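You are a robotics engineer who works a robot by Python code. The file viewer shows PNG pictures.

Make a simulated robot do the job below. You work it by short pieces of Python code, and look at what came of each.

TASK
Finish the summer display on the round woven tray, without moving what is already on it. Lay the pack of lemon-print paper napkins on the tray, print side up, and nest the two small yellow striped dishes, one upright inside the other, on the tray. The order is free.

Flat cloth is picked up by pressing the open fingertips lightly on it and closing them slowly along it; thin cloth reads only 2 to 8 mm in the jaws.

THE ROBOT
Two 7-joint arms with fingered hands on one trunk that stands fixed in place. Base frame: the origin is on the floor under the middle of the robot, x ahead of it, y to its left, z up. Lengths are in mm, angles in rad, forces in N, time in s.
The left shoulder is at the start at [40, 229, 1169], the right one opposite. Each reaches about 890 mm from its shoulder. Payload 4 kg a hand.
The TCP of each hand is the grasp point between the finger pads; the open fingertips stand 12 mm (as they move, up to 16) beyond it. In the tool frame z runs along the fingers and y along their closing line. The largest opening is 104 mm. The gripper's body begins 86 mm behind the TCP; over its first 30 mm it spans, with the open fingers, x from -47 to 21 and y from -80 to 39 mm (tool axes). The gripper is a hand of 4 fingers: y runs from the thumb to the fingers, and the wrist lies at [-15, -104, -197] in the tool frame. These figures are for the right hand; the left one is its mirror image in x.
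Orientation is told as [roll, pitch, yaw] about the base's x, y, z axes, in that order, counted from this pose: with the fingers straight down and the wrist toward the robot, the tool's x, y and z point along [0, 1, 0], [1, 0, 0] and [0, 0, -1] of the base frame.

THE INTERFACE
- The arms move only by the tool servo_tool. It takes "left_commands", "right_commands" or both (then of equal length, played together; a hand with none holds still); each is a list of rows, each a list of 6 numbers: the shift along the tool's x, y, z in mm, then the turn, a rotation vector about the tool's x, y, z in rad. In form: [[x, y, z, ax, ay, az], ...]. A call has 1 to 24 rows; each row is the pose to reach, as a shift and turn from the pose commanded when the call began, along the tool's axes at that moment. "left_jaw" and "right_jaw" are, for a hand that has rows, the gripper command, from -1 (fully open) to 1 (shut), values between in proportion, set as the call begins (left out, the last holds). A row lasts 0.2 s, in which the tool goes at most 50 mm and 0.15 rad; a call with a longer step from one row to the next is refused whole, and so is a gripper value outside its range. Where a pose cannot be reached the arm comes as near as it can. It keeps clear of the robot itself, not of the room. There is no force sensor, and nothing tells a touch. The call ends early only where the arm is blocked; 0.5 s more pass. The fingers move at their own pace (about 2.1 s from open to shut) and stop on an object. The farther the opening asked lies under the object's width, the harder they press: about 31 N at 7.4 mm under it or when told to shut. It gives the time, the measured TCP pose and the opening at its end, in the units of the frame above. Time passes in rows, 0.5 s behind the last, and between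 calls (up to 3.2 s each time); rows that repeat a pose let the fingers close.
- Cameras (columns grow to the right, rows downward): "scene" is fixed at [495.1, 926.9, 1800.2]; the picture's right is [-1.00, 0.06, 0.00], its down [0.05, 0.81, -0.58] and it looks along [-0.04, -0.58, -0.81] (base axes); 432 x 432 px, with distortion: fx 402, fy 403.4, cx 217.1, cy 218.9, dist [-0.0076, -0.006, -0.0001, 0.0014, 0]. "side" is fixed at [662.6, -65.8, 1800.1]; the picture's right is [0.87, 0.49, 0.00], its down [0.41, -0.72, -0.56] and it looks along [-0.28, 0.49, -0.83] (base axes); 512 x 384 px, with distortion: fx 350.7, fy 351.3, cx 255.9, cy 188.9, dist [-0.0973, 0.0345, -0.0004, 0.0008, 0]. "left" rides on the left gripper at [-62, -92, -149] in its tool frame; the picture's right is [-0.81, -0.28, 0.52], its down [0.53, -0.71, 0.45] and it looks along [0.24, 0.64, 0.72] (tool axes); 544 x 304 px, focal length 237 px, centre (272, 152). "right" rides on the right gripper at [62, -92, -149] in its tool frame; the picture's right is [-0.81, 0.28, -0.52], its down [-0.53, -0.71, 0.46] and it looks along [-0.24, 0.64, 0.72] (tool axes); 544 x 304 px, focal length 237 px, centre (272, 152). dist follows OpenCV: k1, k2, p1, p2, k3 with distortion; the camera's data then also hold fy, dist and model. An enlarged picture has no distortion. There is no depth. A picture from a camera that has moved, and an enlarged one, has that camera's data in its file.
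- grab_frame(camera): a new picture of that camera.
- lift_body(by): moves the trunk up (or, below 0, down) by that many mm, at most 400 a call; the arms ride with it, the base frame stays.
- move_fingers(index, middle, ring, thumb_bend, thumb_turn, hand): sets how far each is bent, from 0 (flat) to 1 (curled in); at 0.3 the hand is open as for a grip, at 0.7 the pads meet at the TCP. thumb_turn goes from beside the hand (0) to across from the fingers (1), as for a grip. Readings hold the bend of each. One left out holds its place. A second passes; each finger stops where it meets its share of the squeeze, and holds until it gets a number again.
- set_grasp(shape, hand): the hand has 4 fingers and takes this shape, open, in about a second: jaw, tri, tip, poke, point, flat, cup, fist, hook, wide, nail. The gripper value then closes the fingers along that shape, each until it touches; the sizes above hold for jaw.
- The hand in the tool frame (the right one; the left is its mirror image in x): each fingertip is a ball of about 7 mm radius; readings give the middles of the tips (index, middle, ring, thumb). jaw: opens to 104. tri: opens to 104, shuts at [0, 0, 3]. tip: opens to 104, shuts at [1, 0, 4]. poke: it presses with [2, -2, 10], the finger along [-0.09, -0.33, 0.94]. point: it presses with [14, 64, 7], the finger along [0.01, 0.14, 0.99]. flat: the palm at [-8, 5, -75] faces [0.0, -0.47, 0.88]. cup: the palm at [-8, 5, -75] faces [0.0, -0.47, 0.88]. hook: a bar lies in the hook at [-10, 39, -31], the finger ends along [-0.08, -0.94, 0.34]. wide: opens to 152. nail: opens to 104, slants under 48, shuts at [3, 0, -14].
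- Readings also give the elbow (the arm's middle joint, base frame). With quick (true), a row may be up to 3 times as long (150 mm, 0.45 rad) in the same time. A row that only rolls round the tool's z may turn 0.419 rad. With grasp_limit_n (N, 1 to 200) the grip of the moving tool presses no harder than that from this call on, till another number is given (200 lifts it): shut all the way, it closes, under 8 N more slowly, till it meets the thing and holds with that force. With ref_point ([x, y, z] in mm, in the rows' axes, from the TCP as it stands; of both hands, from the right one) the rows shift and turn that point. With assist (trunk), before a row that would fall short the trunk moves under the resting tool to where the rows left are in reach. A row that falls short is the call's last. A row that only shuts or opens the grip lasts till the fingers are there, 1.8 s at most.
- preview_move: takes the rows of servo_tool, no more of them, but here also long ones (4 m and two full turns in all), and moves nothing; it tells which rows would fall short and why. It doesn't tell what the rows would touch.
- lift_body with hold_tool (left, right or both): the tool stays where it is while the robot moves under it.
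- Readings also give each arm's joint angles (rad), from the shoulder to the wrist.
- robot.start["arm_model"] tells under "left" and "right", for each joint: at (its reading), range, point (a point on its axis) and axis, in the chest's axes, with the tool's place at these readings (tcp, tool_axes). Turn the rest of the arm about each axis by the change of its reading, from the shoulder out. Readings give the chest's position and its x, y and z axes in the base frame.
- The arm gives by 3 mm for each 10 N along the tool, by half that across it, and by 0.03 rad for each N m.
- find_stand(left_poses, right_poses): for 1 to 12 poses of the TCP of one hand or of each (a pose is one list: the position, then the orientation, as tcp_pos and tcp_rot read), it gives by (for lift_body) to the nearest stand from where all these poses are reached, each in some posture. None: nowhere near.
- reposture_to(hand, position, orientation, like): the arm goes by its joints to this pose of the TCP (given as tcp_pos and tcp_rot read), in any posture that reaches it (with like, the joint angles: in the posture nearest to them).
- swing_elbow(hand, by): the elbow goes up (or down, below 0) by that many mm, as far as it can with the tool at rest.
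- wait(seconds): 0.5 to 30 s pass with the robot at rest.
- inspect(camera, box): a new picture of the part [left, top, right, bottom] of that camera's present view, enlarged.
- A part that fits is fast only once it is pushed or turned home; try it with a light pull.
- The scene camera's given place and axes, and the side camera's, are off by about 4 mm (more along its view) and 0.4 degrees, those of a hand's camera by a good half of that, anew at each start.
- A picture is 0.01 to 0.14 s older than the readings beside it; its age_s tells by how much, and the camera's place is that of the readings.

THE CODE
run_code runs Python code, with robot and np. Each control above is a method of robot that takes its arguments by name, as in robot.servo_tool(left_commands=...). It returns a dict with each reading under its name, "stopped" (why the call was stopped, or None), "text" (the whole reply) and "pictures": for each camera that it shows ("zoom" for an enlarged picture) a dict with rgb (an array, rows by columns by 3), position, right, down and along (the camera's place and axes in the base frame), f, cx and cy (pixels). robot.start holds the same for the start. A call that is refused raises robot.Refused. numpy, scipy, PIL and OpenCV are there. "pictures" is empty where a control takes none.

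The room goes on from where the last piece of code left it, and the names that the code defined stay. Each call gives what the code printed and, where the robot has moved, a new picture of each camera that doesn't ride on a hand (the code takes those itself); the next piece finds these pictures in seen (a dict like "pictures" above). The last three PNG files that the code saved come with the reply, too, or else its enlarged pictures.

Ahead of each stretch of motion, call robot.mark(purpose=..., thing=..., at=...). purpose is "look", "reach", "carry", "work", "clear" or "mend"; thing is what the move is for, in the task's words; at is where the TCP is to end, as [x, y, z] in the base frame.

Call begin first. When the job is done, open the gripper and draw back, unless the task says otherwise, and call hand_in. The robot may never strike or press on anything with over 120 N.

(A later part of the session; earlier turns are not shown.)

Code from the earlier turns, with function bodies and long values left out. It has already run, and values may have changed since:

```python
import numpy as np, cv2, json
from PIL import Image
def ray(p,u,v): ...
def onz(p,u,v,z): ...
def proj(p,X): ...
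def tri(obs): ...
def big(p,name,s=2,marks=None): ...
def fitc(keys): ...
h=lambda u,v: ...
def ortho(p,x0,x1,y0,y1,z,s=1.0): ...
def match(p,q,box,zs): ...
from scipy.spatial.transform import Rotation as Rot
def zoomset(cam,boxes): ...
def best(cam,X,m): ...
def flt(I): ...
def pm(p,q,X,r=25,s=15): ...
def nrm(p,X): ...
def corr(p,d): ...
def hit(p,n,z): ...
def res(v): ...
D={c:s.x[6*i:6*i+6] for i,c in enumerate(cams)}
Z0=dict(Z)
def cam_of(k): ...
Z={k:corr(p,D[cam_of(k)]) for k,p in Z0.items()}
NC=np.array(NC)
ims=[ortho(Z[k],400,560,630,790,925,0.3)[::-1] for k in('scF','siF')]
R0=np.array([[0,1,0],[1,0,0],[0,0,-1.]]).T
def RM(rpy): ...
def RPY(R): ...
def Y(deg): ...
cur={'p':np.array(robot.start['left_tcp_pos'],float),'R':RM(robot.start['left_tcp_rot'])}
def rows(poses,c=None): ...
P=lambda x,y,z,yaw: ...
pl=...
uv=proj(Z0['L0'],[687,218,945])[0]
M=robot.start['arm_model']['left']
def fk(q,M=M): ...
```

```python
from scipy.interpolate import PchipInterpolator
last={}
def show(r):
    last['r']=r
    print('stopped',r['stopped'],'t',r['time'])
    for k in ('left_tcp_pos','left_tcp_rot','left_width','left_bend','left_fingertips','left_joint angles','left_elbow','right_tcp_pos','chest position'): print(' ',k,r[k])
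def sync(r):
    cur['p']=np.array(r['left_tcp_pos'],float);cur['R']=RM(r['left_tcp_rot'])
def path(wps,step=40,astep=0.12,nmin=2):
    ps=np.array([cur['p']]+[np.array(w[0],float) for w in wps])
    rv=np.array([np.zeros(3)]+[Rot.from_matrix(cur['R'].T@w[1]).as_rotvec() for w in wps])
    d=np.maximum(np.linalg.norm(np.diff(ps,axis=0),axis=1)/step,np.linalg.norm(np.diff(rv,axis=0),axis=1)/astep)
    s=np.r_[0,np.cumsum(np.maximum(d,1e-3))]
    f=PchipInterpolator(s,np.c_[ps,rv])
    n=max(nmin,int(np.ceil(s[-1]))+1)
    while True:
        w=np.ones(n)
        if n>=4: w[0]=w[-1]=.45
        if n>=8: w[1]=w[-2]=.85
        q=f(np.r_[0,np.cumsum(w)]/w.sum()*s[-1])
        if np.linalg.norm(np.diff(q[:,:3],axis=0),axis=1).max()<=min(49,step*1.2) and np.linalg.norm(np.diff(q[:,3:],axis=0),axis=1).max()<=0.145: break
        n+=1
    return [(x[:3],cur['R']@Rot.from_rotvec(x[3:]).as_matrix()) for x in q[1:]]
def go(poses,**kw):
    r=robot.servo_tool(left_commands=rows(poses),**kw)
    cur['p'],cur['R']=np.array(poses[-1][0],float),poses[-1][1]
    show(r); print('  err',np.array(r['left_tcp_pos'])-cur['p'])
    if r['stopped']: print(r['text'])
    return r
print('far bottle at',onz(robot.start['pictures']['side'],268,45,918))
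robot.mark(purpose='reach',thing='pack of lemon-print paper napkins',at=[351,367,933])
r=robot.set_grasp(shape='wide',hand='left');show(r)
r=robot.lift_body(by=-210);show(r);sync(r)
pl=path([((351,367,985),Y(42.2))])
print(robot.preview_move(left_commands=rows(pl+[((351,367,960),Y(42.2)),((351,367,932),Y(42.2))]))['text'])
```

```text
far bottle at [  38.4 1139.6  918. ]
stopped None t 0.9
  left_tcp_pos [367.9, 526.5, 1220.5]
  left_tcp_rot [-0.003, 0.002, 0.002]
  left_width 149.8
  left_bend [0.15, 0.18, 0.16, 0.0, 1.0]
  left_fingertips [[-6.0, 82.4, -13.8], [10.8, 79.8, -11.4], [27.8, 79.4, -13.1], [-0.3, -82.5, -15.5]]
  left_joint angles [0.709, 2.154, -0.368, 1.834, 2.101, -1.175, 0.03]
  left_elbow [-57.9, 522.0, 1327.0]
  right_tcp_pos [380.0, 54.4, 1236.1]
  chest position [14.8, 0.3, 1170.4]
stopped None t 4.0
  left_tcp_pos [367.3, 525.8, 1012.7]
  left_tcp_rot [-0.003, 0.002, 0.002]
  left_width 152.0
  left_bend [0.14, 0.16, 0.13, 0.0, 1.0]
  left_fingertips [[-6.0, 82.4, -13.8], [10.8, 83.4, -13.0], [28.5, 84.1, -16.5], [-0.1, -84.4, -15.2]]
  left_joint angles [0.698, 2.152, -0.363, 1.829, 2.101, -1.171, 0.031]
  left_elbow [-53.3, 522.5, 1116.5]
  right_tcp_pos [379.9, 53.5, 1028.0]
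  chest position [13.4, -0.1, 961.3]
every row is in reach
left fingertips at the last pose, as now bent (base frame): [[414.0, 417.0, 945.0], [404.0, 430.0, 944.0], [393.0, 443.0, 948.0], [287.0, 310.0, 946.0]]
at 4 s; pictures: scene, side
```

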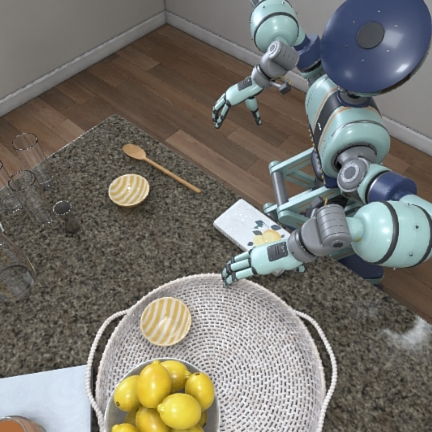

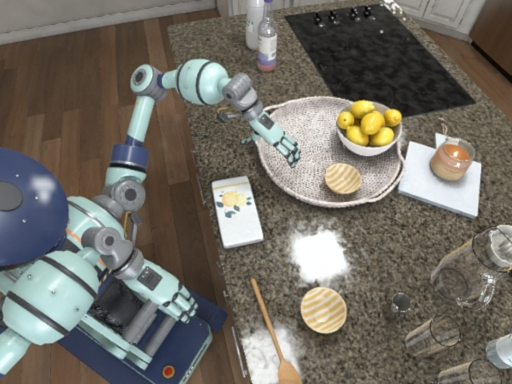

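```python
yawN=42.2; xh=Y(yawN)[:,0]
cN=NC.mean(0); gN=np.r_[cN[:2]-4*xh[:2],0]
robot.mark(purpose='reach',thing='pack of lemon-print paper napkins',at=[float(gN[0]),float(gN[1]),932])
r=go(path([((gN[0]+3,gN[1]+35,995),Y(36)),((gN[0],gN[1],962),Y(yawN))]),left_jaw=-0.76)
def tips(r):
    R=RM(r['left_tcp_rot']); return np.array(r['left_tcp_pos'])+np.array(r['left_fingertips'])@R.T
print(tips(r))
def corrL(p):
    # the left camera's correction, carried along with the camera
    B0=np.c_[Z0['L0']['right'],Z0['L0']['down'],Z0['L0']['along']]; B=np.c_[p['right'],p['down'],p['along']]
    T=B@B0.T
    return corr(p,np.r_[T@D['L'][:3],T@D['L'][3:]])
L1=corrL(robot.grab_frame(camera='left')['pictures']['left'])
big(L1,'l1.png',2,np.vstack([proj(L1,NC),proj(L1,tips(r))]))
s1=corr(robot.inspect(camera='side',box=[180,168,296,255])['pictures']['zoom'],D['si'])
big(s1,'s1.png',2,np.vstack([proj(s1,NC),proj(s1,tips(r))]))
s2=corr(robot.inspect(camera='scene',box=[200,170,320,290])['pictures']['zoom'],D['sc'])
big(s2,'s2.png',2,np.vstack([proj(s2,NC),proj(s2,tips(r))]))
```

```text
stopped None t 6.7
  left_tcp_pos [352.0, 363.9, 961.5]
  left_tcp_rot [-0.005, -0.005, 0.735]
  left_width 132.4
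  left_bend [0.22, 0.22, 0.2, 0.0, 1.0]
  left_fingertips [[-6.2, 72.8, -6.4], [11.4, 73.8, -4.8], [28.5, 74.5, -10.2], [-0.5, -74.1, -7.1]]
  left_joint angles [0.356, 2.316, 0.124, 2.395, 1.763, -1.309, 1.539]
  left_elbow [-12.3, 477.8, 1191.4]
  right_tcp_pos [378.9, 54.7, 1026.4]
  chest position [13.4, -0.0, 961.5]
  err [-1.6 -0.3 -0.5]
[[410.1 408.1 968.3]
 [399.1 421.8 966.6]
 [388.1 435.  971.9]
 [297.3 313.8 968.2]]
at 7 s; pictures: scene, side, l1.png, s1.png, s2.png
```

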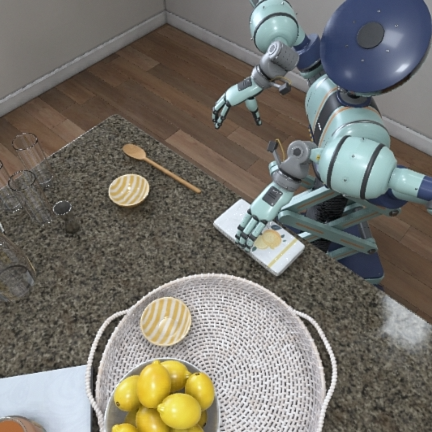

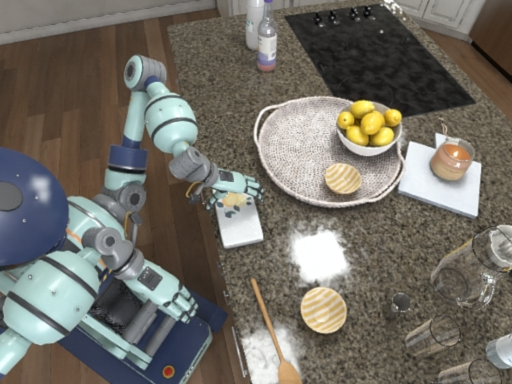

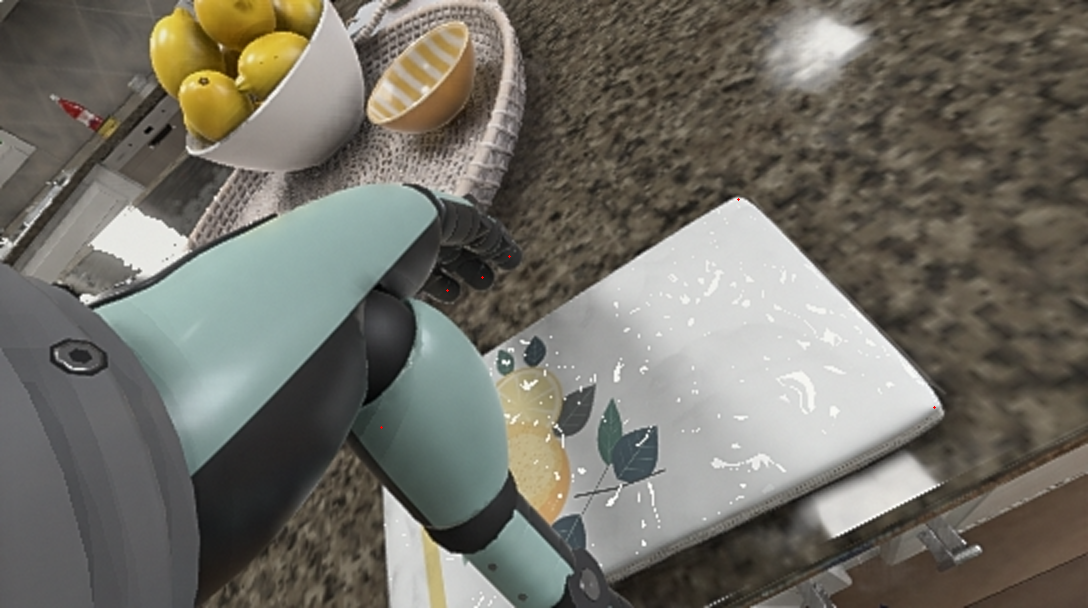

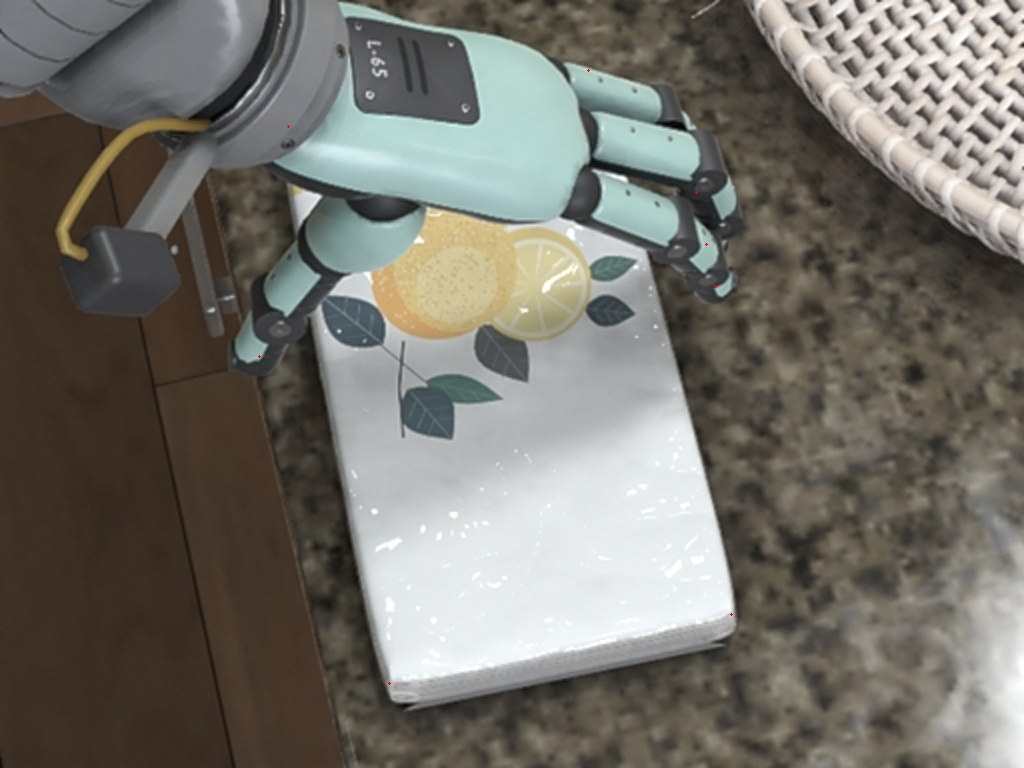

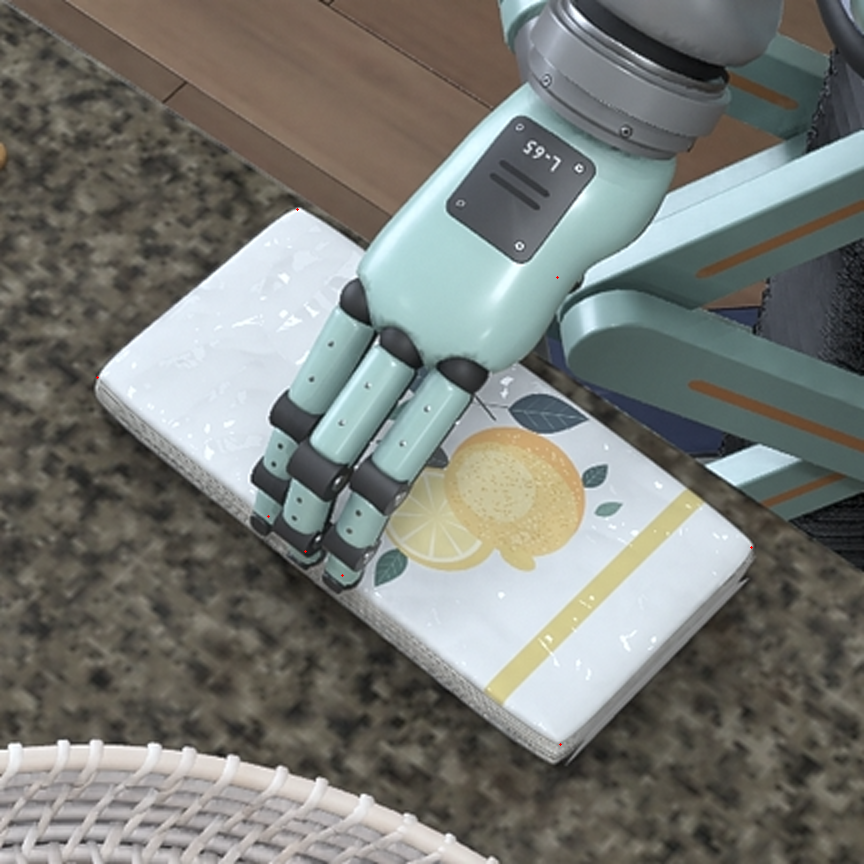

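```python
for X in ([480,380,918],[500,300,918],[470,240,918],[540,280,918],[430,420,918]):
    X=np.array(X,float)
    for nm,p in (('sc',best('sc',X,28)),):
        p=corr(p,D['sc'])
        m,Yp=pm(p,L1,X,r=18,s=10)
        if Yp is not None: print(X,round(m,2),tri([(p,*proj(p,X)[0]),(L1,*proj(L1,Yp)[0])]))
print('leaf',tri([(Z['scN'],*h(546,341)),(Z['siN'],*h(353,322))]))
print('leaf2',tri([(Z['scN'],*h(430,305)),(Z['siN'],*h(429,412)),(L1,*h(635,455))]))
print('leaf3',tri([(Z['scN'],*h(362,457)),(Z['siN'],*h(609,311)),(L1,*h(535,351))]))
Z['LB']=corrL(robot.inspect(camera='left',box=[150,0,280,73])['pictures']['zoom'])
th=np.linspace(0,2*np.pi,40)
circ=lambda c,r,z:np.c_[c[0]+r*np.cos(th),c[1]+r*np.sin(th),np.full(len(th),z)]
big(Z['LB'],'lb.png',2,proj(Z['LB'],circ((582.3,598.2),55,969.4)))
Z['LN']=corrL(robot.inspect(camera='left',box=[370,170,490,260])['pictures']['zoom'])
big(Z['LN'],'ln.png',2,proj(Z['LN'],[np.r_[NC[0,:2]*(1-t)+NC[3,:2]*t,z] for t in np.linspace(0,.4,20) for z in (918,929,940)]))
```

```text
[480. 380. 918.] 0.97 (array([480.3, 379.2, 917.3]), [0.4, 0.4])
[500. 300. 918.] 0.95 (array([500.4, 298.8, 917. ]), [0.6, 0.6])
[470. 240. 918.] 0.71 (array([470.2, 239. , 917.2]), [0.3, 0.3])
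[540. 280. 918.] 0.86 (array([540.4, 278.8, 917.2]), [0.6, 0.6])
[430. 420. 918.] 0.82 (array([430.2, 419.5, 917.3]), [0.2, 0.2])
leaf (array([303.9, 353.1, 939.3]), [0.3, 0.3])
leaf2 (array([343.9, 335.2, 939.7]), [0.6, 1.2, 0.9])
leaf3 (array([375.6, 397.7, 939.5]), [0.5, 0.7, 0.8])
at 7 s; pictures: lb.png, ln.png
```

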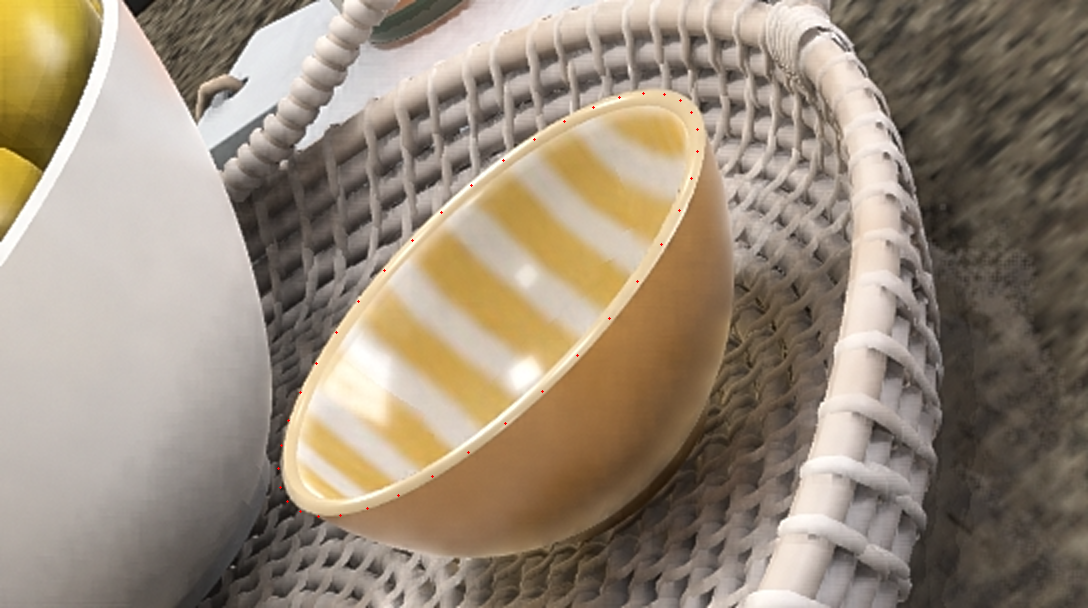

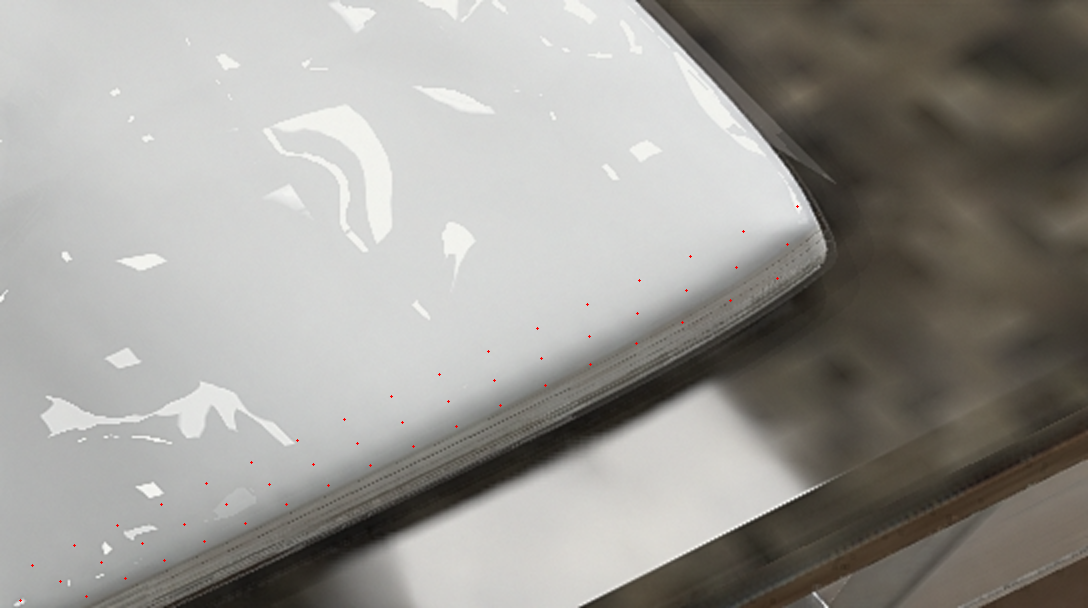

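```python
g=(gN[0]+0.7,gN[1]+0.3,928.5)
r=go(path([(g,Y(yawN))],step=16))
print(tips(r))
r=go([(g,Y(yawN))],left_jaw=1,grasp_limit_n=15)
print(tips(r))
L2=corrL(robot.grab_frame(camera='left')['pictures']['left'])
big(L2,'l1.png',2)
s1=corr(robot.inspect(camera='side',box=[180,168,296,255])['pictures']['zoom'],D['si'])
big(s1,'s1.png',2,np.vstack([proj(s1,NC),proj(s1,tips(r))]))
s2=corr(robot.inspect(camera='scene',box=[200,170,320,290])['pictures']['zoom'],D['sc'])
big(s2,'s2.png',2,np.vstack([proj(s2,NC),proj(s2,tips(r))]))
```

```text
stopped None t 7.8
  left_tcp_pos [352.6, 362.9, 927.0]
  left_tcp_rot [-0.004, -0.004, 0.735]
  left_width 132.4
  left_bend [0.22, 0.22, 0.2, 0.0, 1.0]
  left_fingertips [[-6.2, 72.8, -6.4], [11.4, 73.8, -4.8], [28.5, 74.5, -10.2], [-0.5, -74.1, -7.1]]
  left_joint angles [0.318, 2.299, 0.077, 2.464, 1.667, -1.264, 1.63]
  left_elbow [-2.5, 487.5, 1192.3]
  right_tcp_pos [379.1, 54.6, 1026.3]
  chest position [13.6, -0.1, 961.5]
  err [-1.7 -1.6 -1.5]
[[410.7 407.1 933.7]
 [399.7 420.8 932. ]
 [388.7 434.  937.4]
 [297.9 312.8 933.8]]
stopped None t 9.1
  left_tcp_pos [352.4, 364.4, 928.2]
  left_tcp_rot [-0.007, -0.011, 0.733]
  left_width 114.4
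  left_bend [0.27, 0.3, 0.3, 0.02, 0.99]
  left_fingertips [[-6.2, 61.9, 0.5], [11.0, 59.5, 2.6], [27.5, 58.8, 0.0], [-0.1, -69.0, -2.4]]
  left_joint angles [0.321, 2.299, 0.079, 2.464, 1.663, -1.264, 1.632]
  left_elbow [-2.4, 486.0, 1191.1]
  right_tcp_pos [379.0, 54.5, 1026.3]
  chest position [13.5, -0.1, 961.6]
  err [-1.9 -0.1 -0.3]
[[402.6 401.2 928.4]
 [389.3 412.4 926.2]
 [377.7 424.2 928.7]
 [301.2 318.2 929.8]]
at 9 s; pictures: scene, side, l1.png, s1.png, s2.png
```

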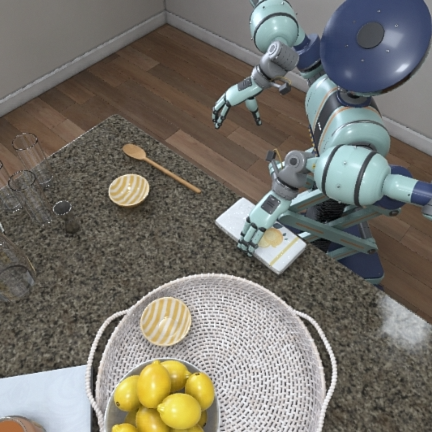

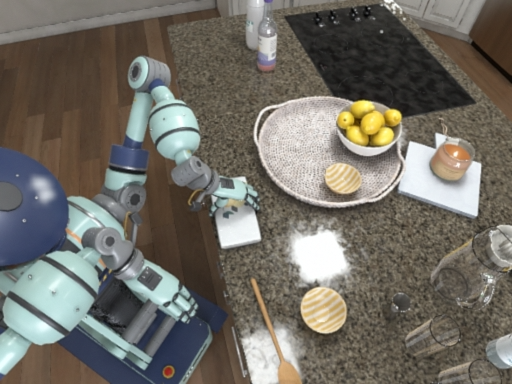

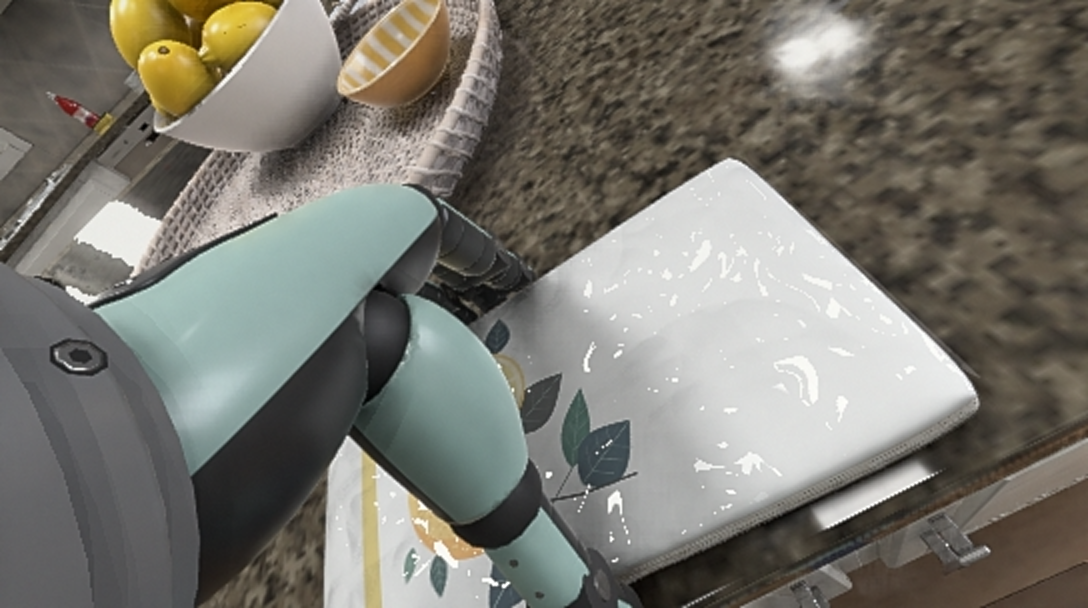

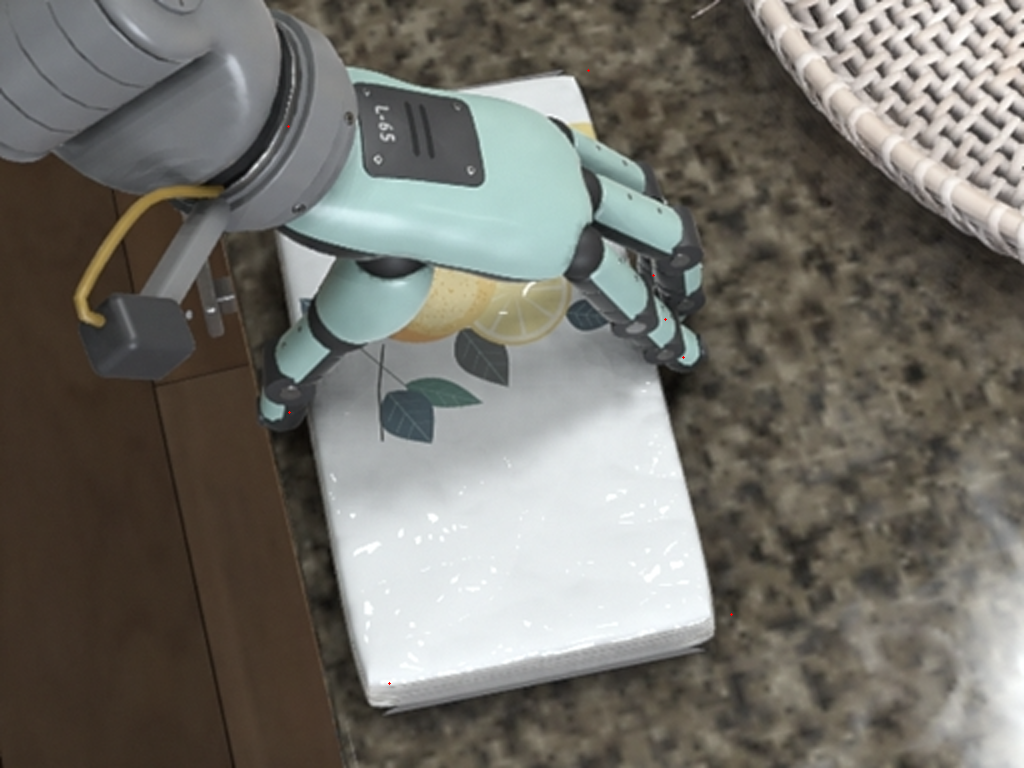

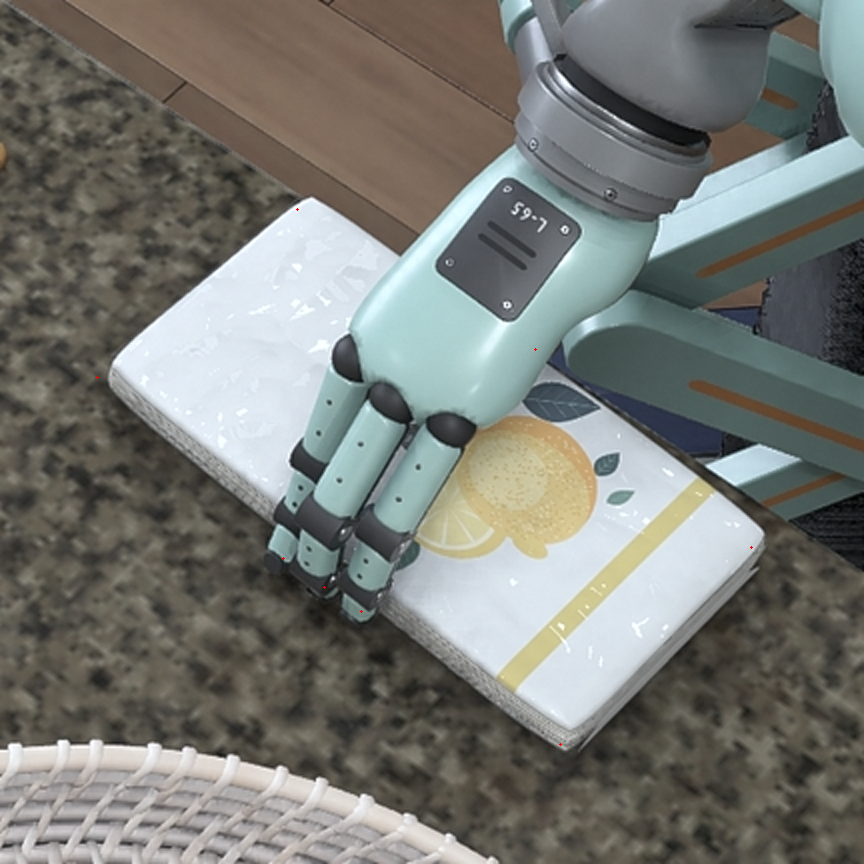

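```python
yawP=15.; cP=np.array([491.8,713.4])-95*Y(yawP)[:2,1]
tP=cP-4*Y(yawP)[:2,0]+4.5*Y(yawP)[:2,1]
print(cP,tP)
robot.mark(purpose='carry',thing='pack of lemon-print paper napkins',at=[float(tP[0]),float(tP[1]),938])
r=go(path([((g[0],g[1]+2,955),Y(yawN)),((g[0]+2,g[1]+18,992),Y(yawN-2))],step=25))
L3=corrL(robot.grab_frame(camera='left')['pictures']['left'])
Image.fromarray(cv2.resize(np.vstack([L2['rgb'],L3['rgb']]),None,fx=1.6,fy=1.6,interpolation=cv2.INTER_CUBIC)).save('l1.png')
pl=path([((385,600,995),Y(22)),((tP[0]-4,tP[1]-6,980),Y(yawP)),((tP[0],tP[1],955),Y(yawP))])
print(robot.preview_move(left_commands=rows(pl+[((tP[0],tP[1],937),Y(yawP))]))['text'])
im=ortho(Z['scT'],240,720,460,860,927,0.5)
Rp=Y(yawP)
c=np.array([cP+a*109*Rp[:2,0]+b*57*Rp[:2,1] for a,b in((1,1),(1,-1),(-1,-1),(-1,1))])
im2=ortho(Z['siT'],240,720,460,950,927,0.5)
for I,n in((im,'o1.png'),(im2,'o2.png')):
    cv2.polylines(I,[((c-[240,460])*2).astype(np.int32)],True,(255,0,0),1); Image.fromarray(I[::-1]).save(n)
```

```text
[400.  688.8] [405.4 686.1]
stopped None t 10.4
  left_tcp_pos [354.8, 382.1, 991.0]
  left_tcp_rot [-0.005, 0.003, 0.703]
  left_width 106.7
  left_bend [0.26, 0.29, 0.3, 0.36, 0.97]
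  left_fingertips [[-5.9, 62.8, 0.5], [11.5, 60.2, 3.9], [28.2, 59.1, -0.3], [-0.9, -65.4, -1.5]]
  left_joint angles [0.412, 2.292, 0.11, 2.299, 1.806, -1.354, 1.384]
  left_elbow [-25.4, 487.9, 1180.6]
  right_tcp_pos [379.2, 54.2, 1026.2]
  chest position [13.5, -0.0, 961.5]
  err [-1.5 -0.4 -1. ]
every row is in reach
left fingertips at the last pose, as now bent (base frame): [[467.0, 696.0, 935.0], [459.0, 711.0, 933.0], [455.0, 728.0, 936.0], [342.0, 668.0, 936.0]]
at 10 s; pictures: scene, side, l1.png, o1.png, o2.png
```

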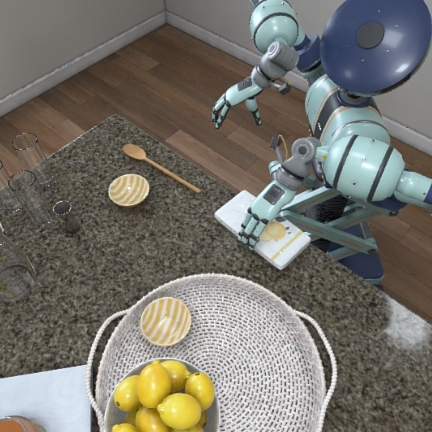

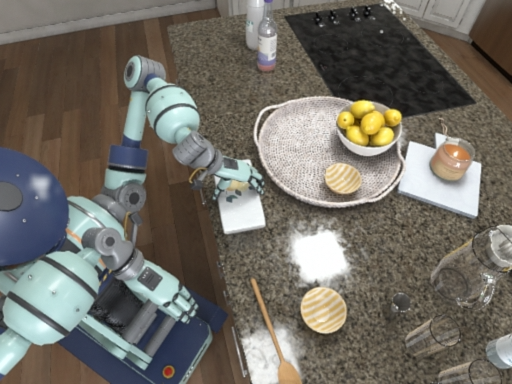

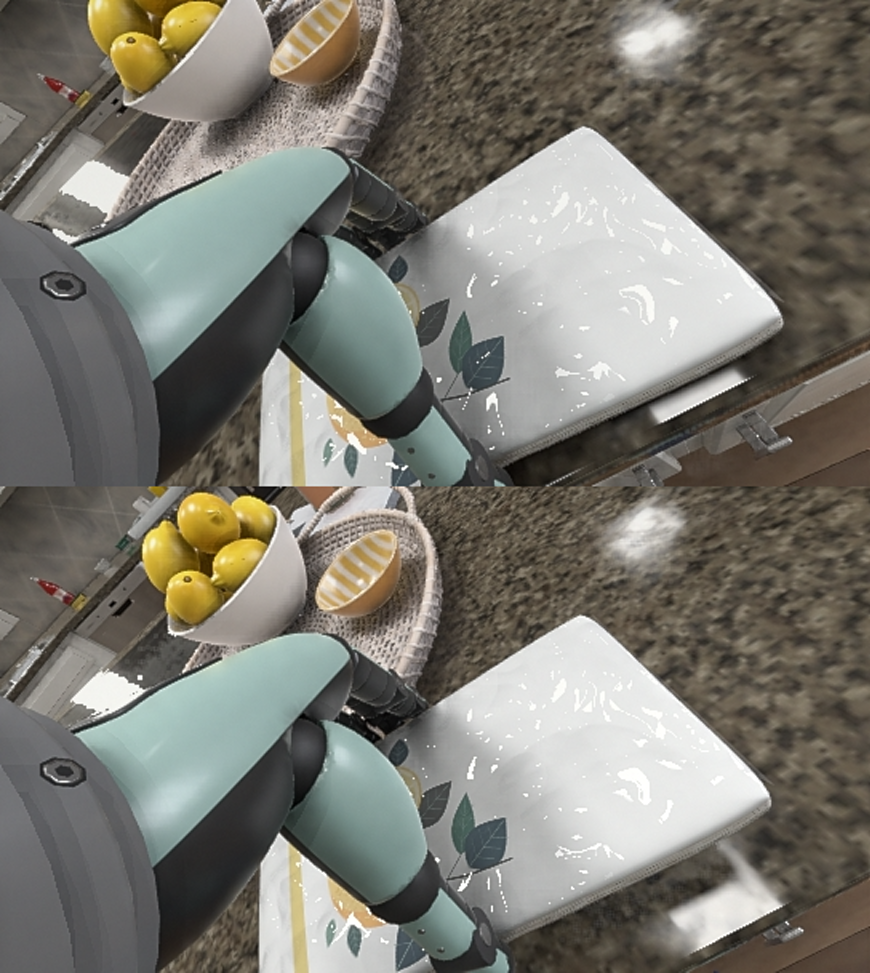

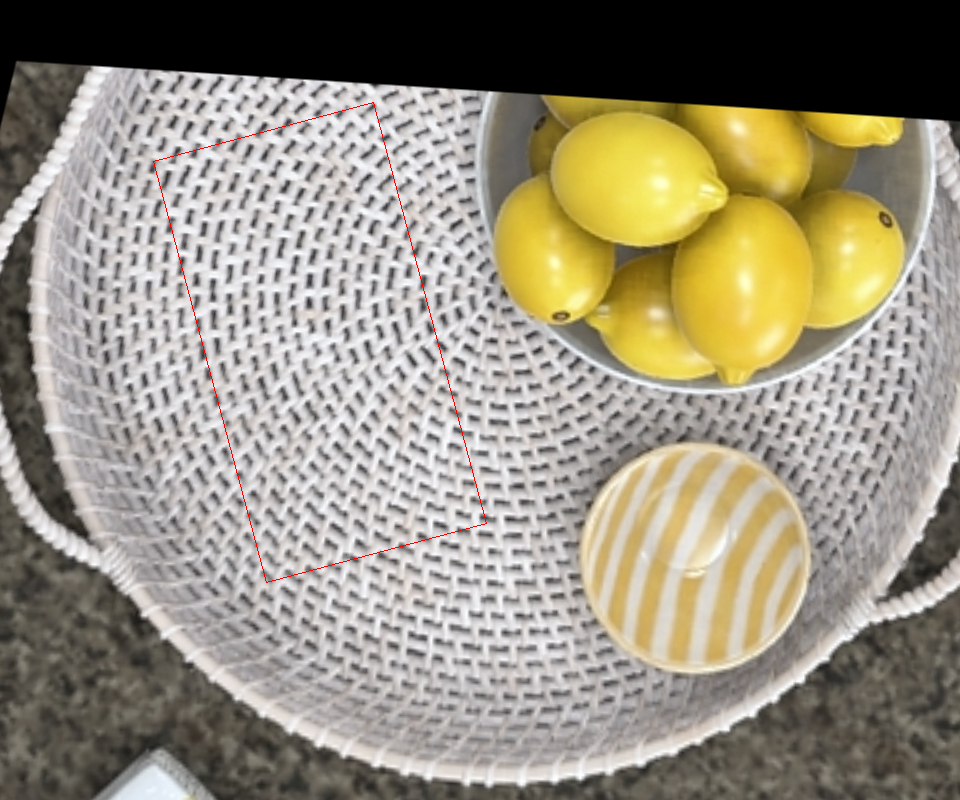

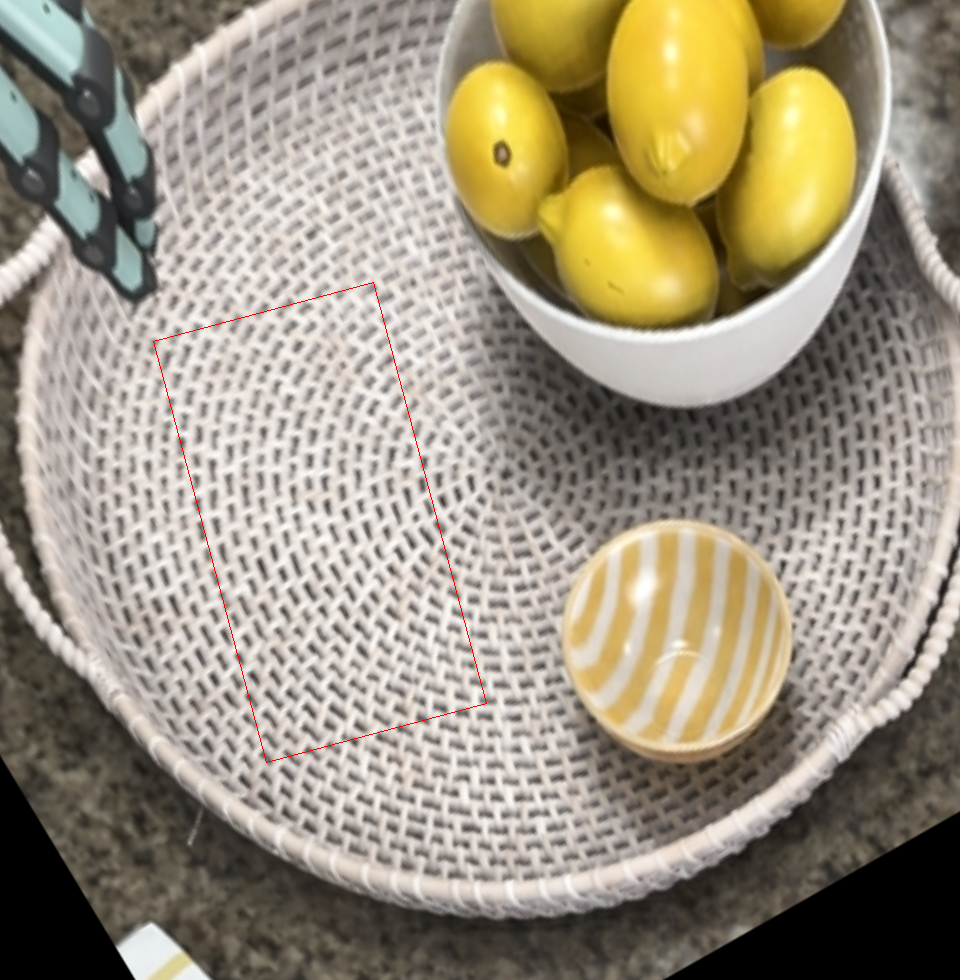

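```python
pl=path([((385,600,995),Y(22)),((tP[0]-4,tP[1]-6,982),Y(yawP)),((tP[0],tP[1],956),Y(yawP))])
r=go(pl)
print(tips(r))
L4=corrL(robot.grab_frame(camera='left')['pictures']['left'])
big(L4,'l1.png',2)
s1=corr(robot.inspect(camera='side',box=[240,90,373,190])['pictures']['zoom'],D['si'])
big(s1,'s1.png',2)
s2=corr(robot.inspect(camera='scene',box=[180,280,330,430])['pictures']['zoom'],D['sc'])
big(s2,'s2.png',2)
```

```text
stopped None t 12.9
  left_tcp_pos [403.9, 685.0, 955.8]
  left_tcp_rot [0.0, 0.0, 0.263]
  left_width 107.8
  left_bend [0.27, 0.29, 0.3, 0.37, 0.97]
  left_fingertips [[-5.9, 62.8, 0.5], [10.9, 61.0, 2.9], [26.9, 60.5, -0.7], [0.2, -65.1, -1.4]]
  left_joint angles [0.693, 1.841, -0.375, 1.407, 1.742, -1.272, -0.009]
  left_elbow [10.9, 565.0, 1040.5]
  right_tcp_pos [378.9, 54.2, 1026.4]
  chest position [13.3, -0.0, 961.4]
  err [-1.5 -1.1 -0.2]
[[466.1 695.6 955.3]
 [460.  711.4 952.9]
 [455.3 726.7 956.5]
 [341.  668.3 957.2]]
at 13 s; pictures: scene, side, l1.png, s1.png, s2.png
```

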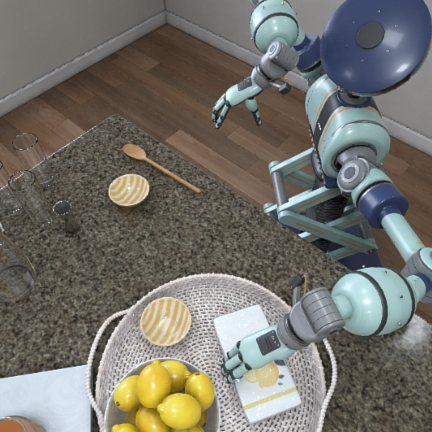

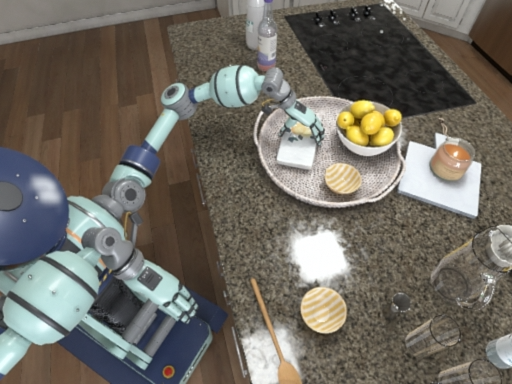

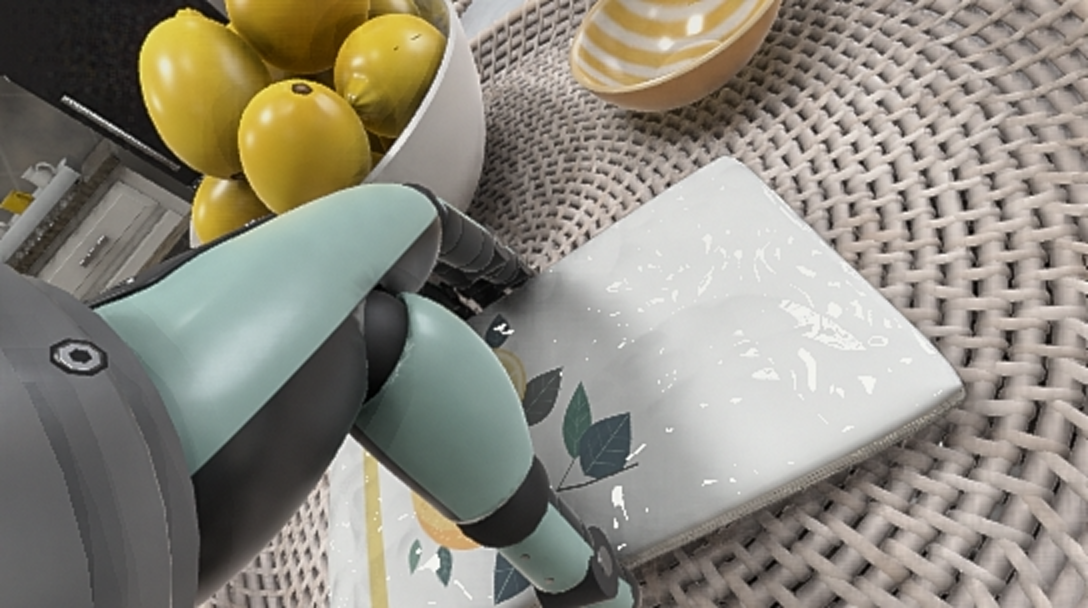

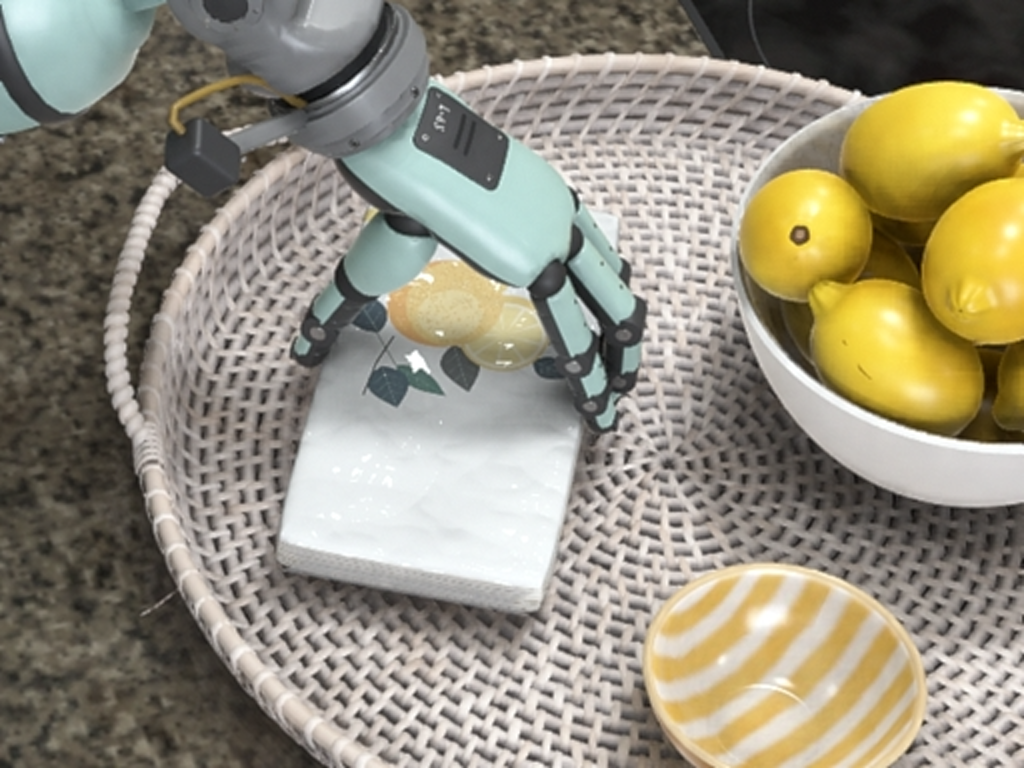

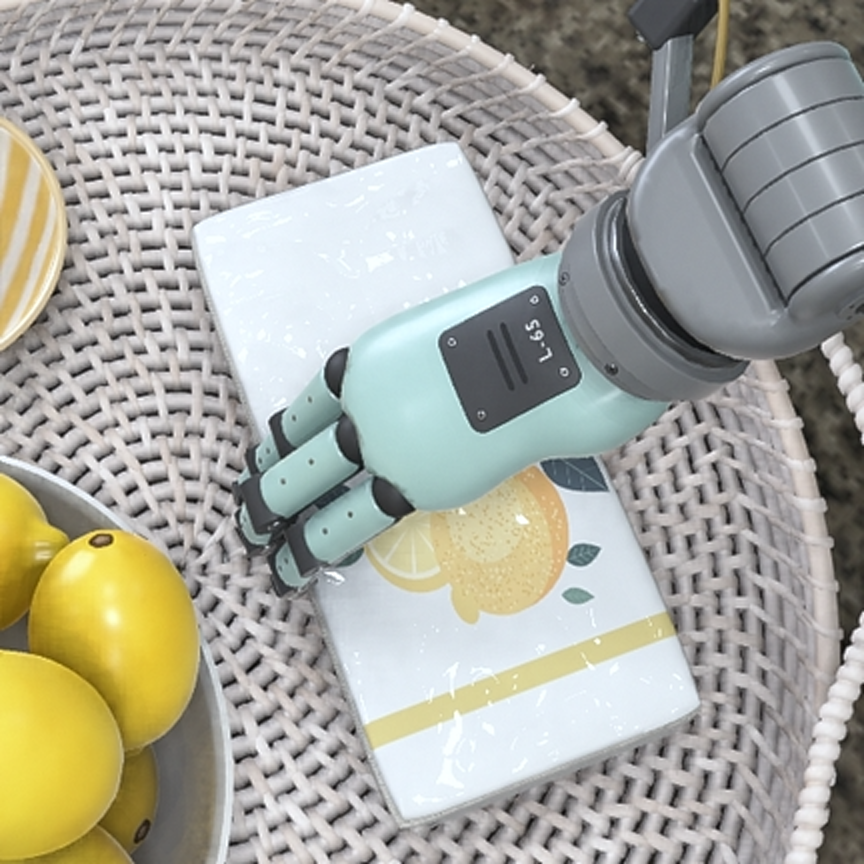

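```python
for X in ([500,570,927],[470,545,927],[440,540,927],[510,630,927],[520,660,927]):
    X=np.array(X,float)
    for p in (Z['scT'],s1):
        m,Yp=pm(p,L4,X,r=16,s=5)
        if Yp is not None: print(X,round(m,2),tri([(p,*proj(p,X)[0]),(L4,*proj(L4,Yp)[0])]))
print(tri([(s2,*h(456,143)),(s1,*h(279,541)),(L4,*h(960,380))]))
print(tri([(s2,*h(195,224)),(s1,*h(543,590)),(L4,*h(725,157))]))
print(tri([(s2,*h(403,818)),(s1,*h(616,217))]))
print(tri([(s1,*h(389,386)),(L4,*h(605,447))]))
```

```text
[500. 570. 927.] 0.89 (array([500.1, 568.8, 924.5]), [0.1, 0.1])
[500. 570. 927.] 0.9 (array([499.5, 570.2, 925.9]), [0.7, 0.7])
[470. 545. 927.] 0.89 (array([470. , 543.6, 924.2]), [0.1, 0.1])
[470. 545. 927.] 0.91 (array([469.4, 545.1, 926. ]), [0.7, 0.7])
[440. 540. 927.] 0.92 (array([439.8, 538.3, 923.6]), [0.2, 0.2])
[440. 540. 927.] 0.93 (array([439.3, 540.2, 926. ]), [0.7, 0.7])
[510. 630. 927.] 0.55 (array([510.1, 629.3, 925.2]), [0.0, 0.0])
[510. 630. 927.] 0.39 (array([509.9, 630. , 926.6]), [0.3, 0.3])
[520. 660. 927.] 0.84 (array([520. , 659.5, 925. ]), [0.2, 0.2])
[520. 660. 927.] 0.66 (array([519.7, 660.4, 925.8]), [0.5, 0.5])
(array([376.1, 568.7, 957.1]), [0.8, 0.3, 0.8])
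(array([480.1, 597.3, 958.6]), [1.3, 1.4, 0.6])
(array([422.8, 804.8, 962.2]), [0.3, 0.3])
(array([378.8, 663.2, 961.3]), [0.8, 0.8])
at 13 s; pictures: none, as the robot has not moved
```

```python
pP=(tP[0],tP[1],939.3)
r=go(path([(pP,Y(yawP))],step=8))
robot.mark(purpose='clear',thing='pack of lemon-print paper napkins',at=[float(tP[0]),float(tP[1]),939])
r=go([(pP,Y(yawP))],left_jaw=-0.76)
print(tips(r))
L5=corrL(robot.grab_frame(camera='left')['pictures']['left'])
big(L5,'l1.png',2)
s1=corr(robot.inspect(camera='side',box=[240,90,373,190])['pictures']['zoom'],D['si'])
big(s1,'s1.png',2)
s2=corr(robot.inspect(camera='scene',box=[180,280,330,430])['pictures']['zoom'],D['sc'])
big(s2,'s2.png',2)
```

```text
stopped None t 13.9
  left_tcp_pos [403.7, 685.3, 940.9]
  left_tcp_rot [0.002, 0.004, 0.265]
  left_width 107.8
  left_bend [0.27, 0.29, 0.3, 0.36, 0.97]
  left_fingertips [[-5.9, 62.8, 0.5], [10.9, 61.0, 2.9], [27.7, 60.7, 0.1], [0.2, -65.1, -1.4]]
  left_joint angles [0.723, 1.855, -0.459, 1.429, 1.758, -1.222, -0.009]
  left_elbow [5.6, 563.3, 1042.0]
  right_tcp_pos [380.1, 52.6, 1026.1]
  chest position [13.3, -0.5, 961.5]
  err [-1.7 -0.8  1.6]
stopped None t 16.1
  left_tcp_pos [403.6, 685.0, 936.6]
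  left_tcp_rot [0.002, 0.002, 0.265]
  left_width 132.8
  left_bend [0.21, 0.22, 0.2, 0.0, 1.0]
  left_fingertips [[-6.3, 74.5, -6.6], [10.9, 73.9, -4.6], [28.0, 74.4, -9.5], [0.3, -73.2, -6.7]]
  left_joint angles [0.737, 1.861, -0.485, 1.442, 1.761, -1.206, -0.005]
  left_elbow [2.8, 564.3, 1043.7]
  right_tcp_pos [380.4, 53.1, 1026.0]
  chest position [13.5, -0.0, 961.4]
  err [-1.8 -1.1 -2.7]
[[477.2 698.4 943. ]
 [472.1 714.9 941.1]
 [468.1 731.5 946. ]
 [332.9 666.1 943.4]]
at 16 s; pictures: scene, side, l1.png, s1.png, s2.png
```

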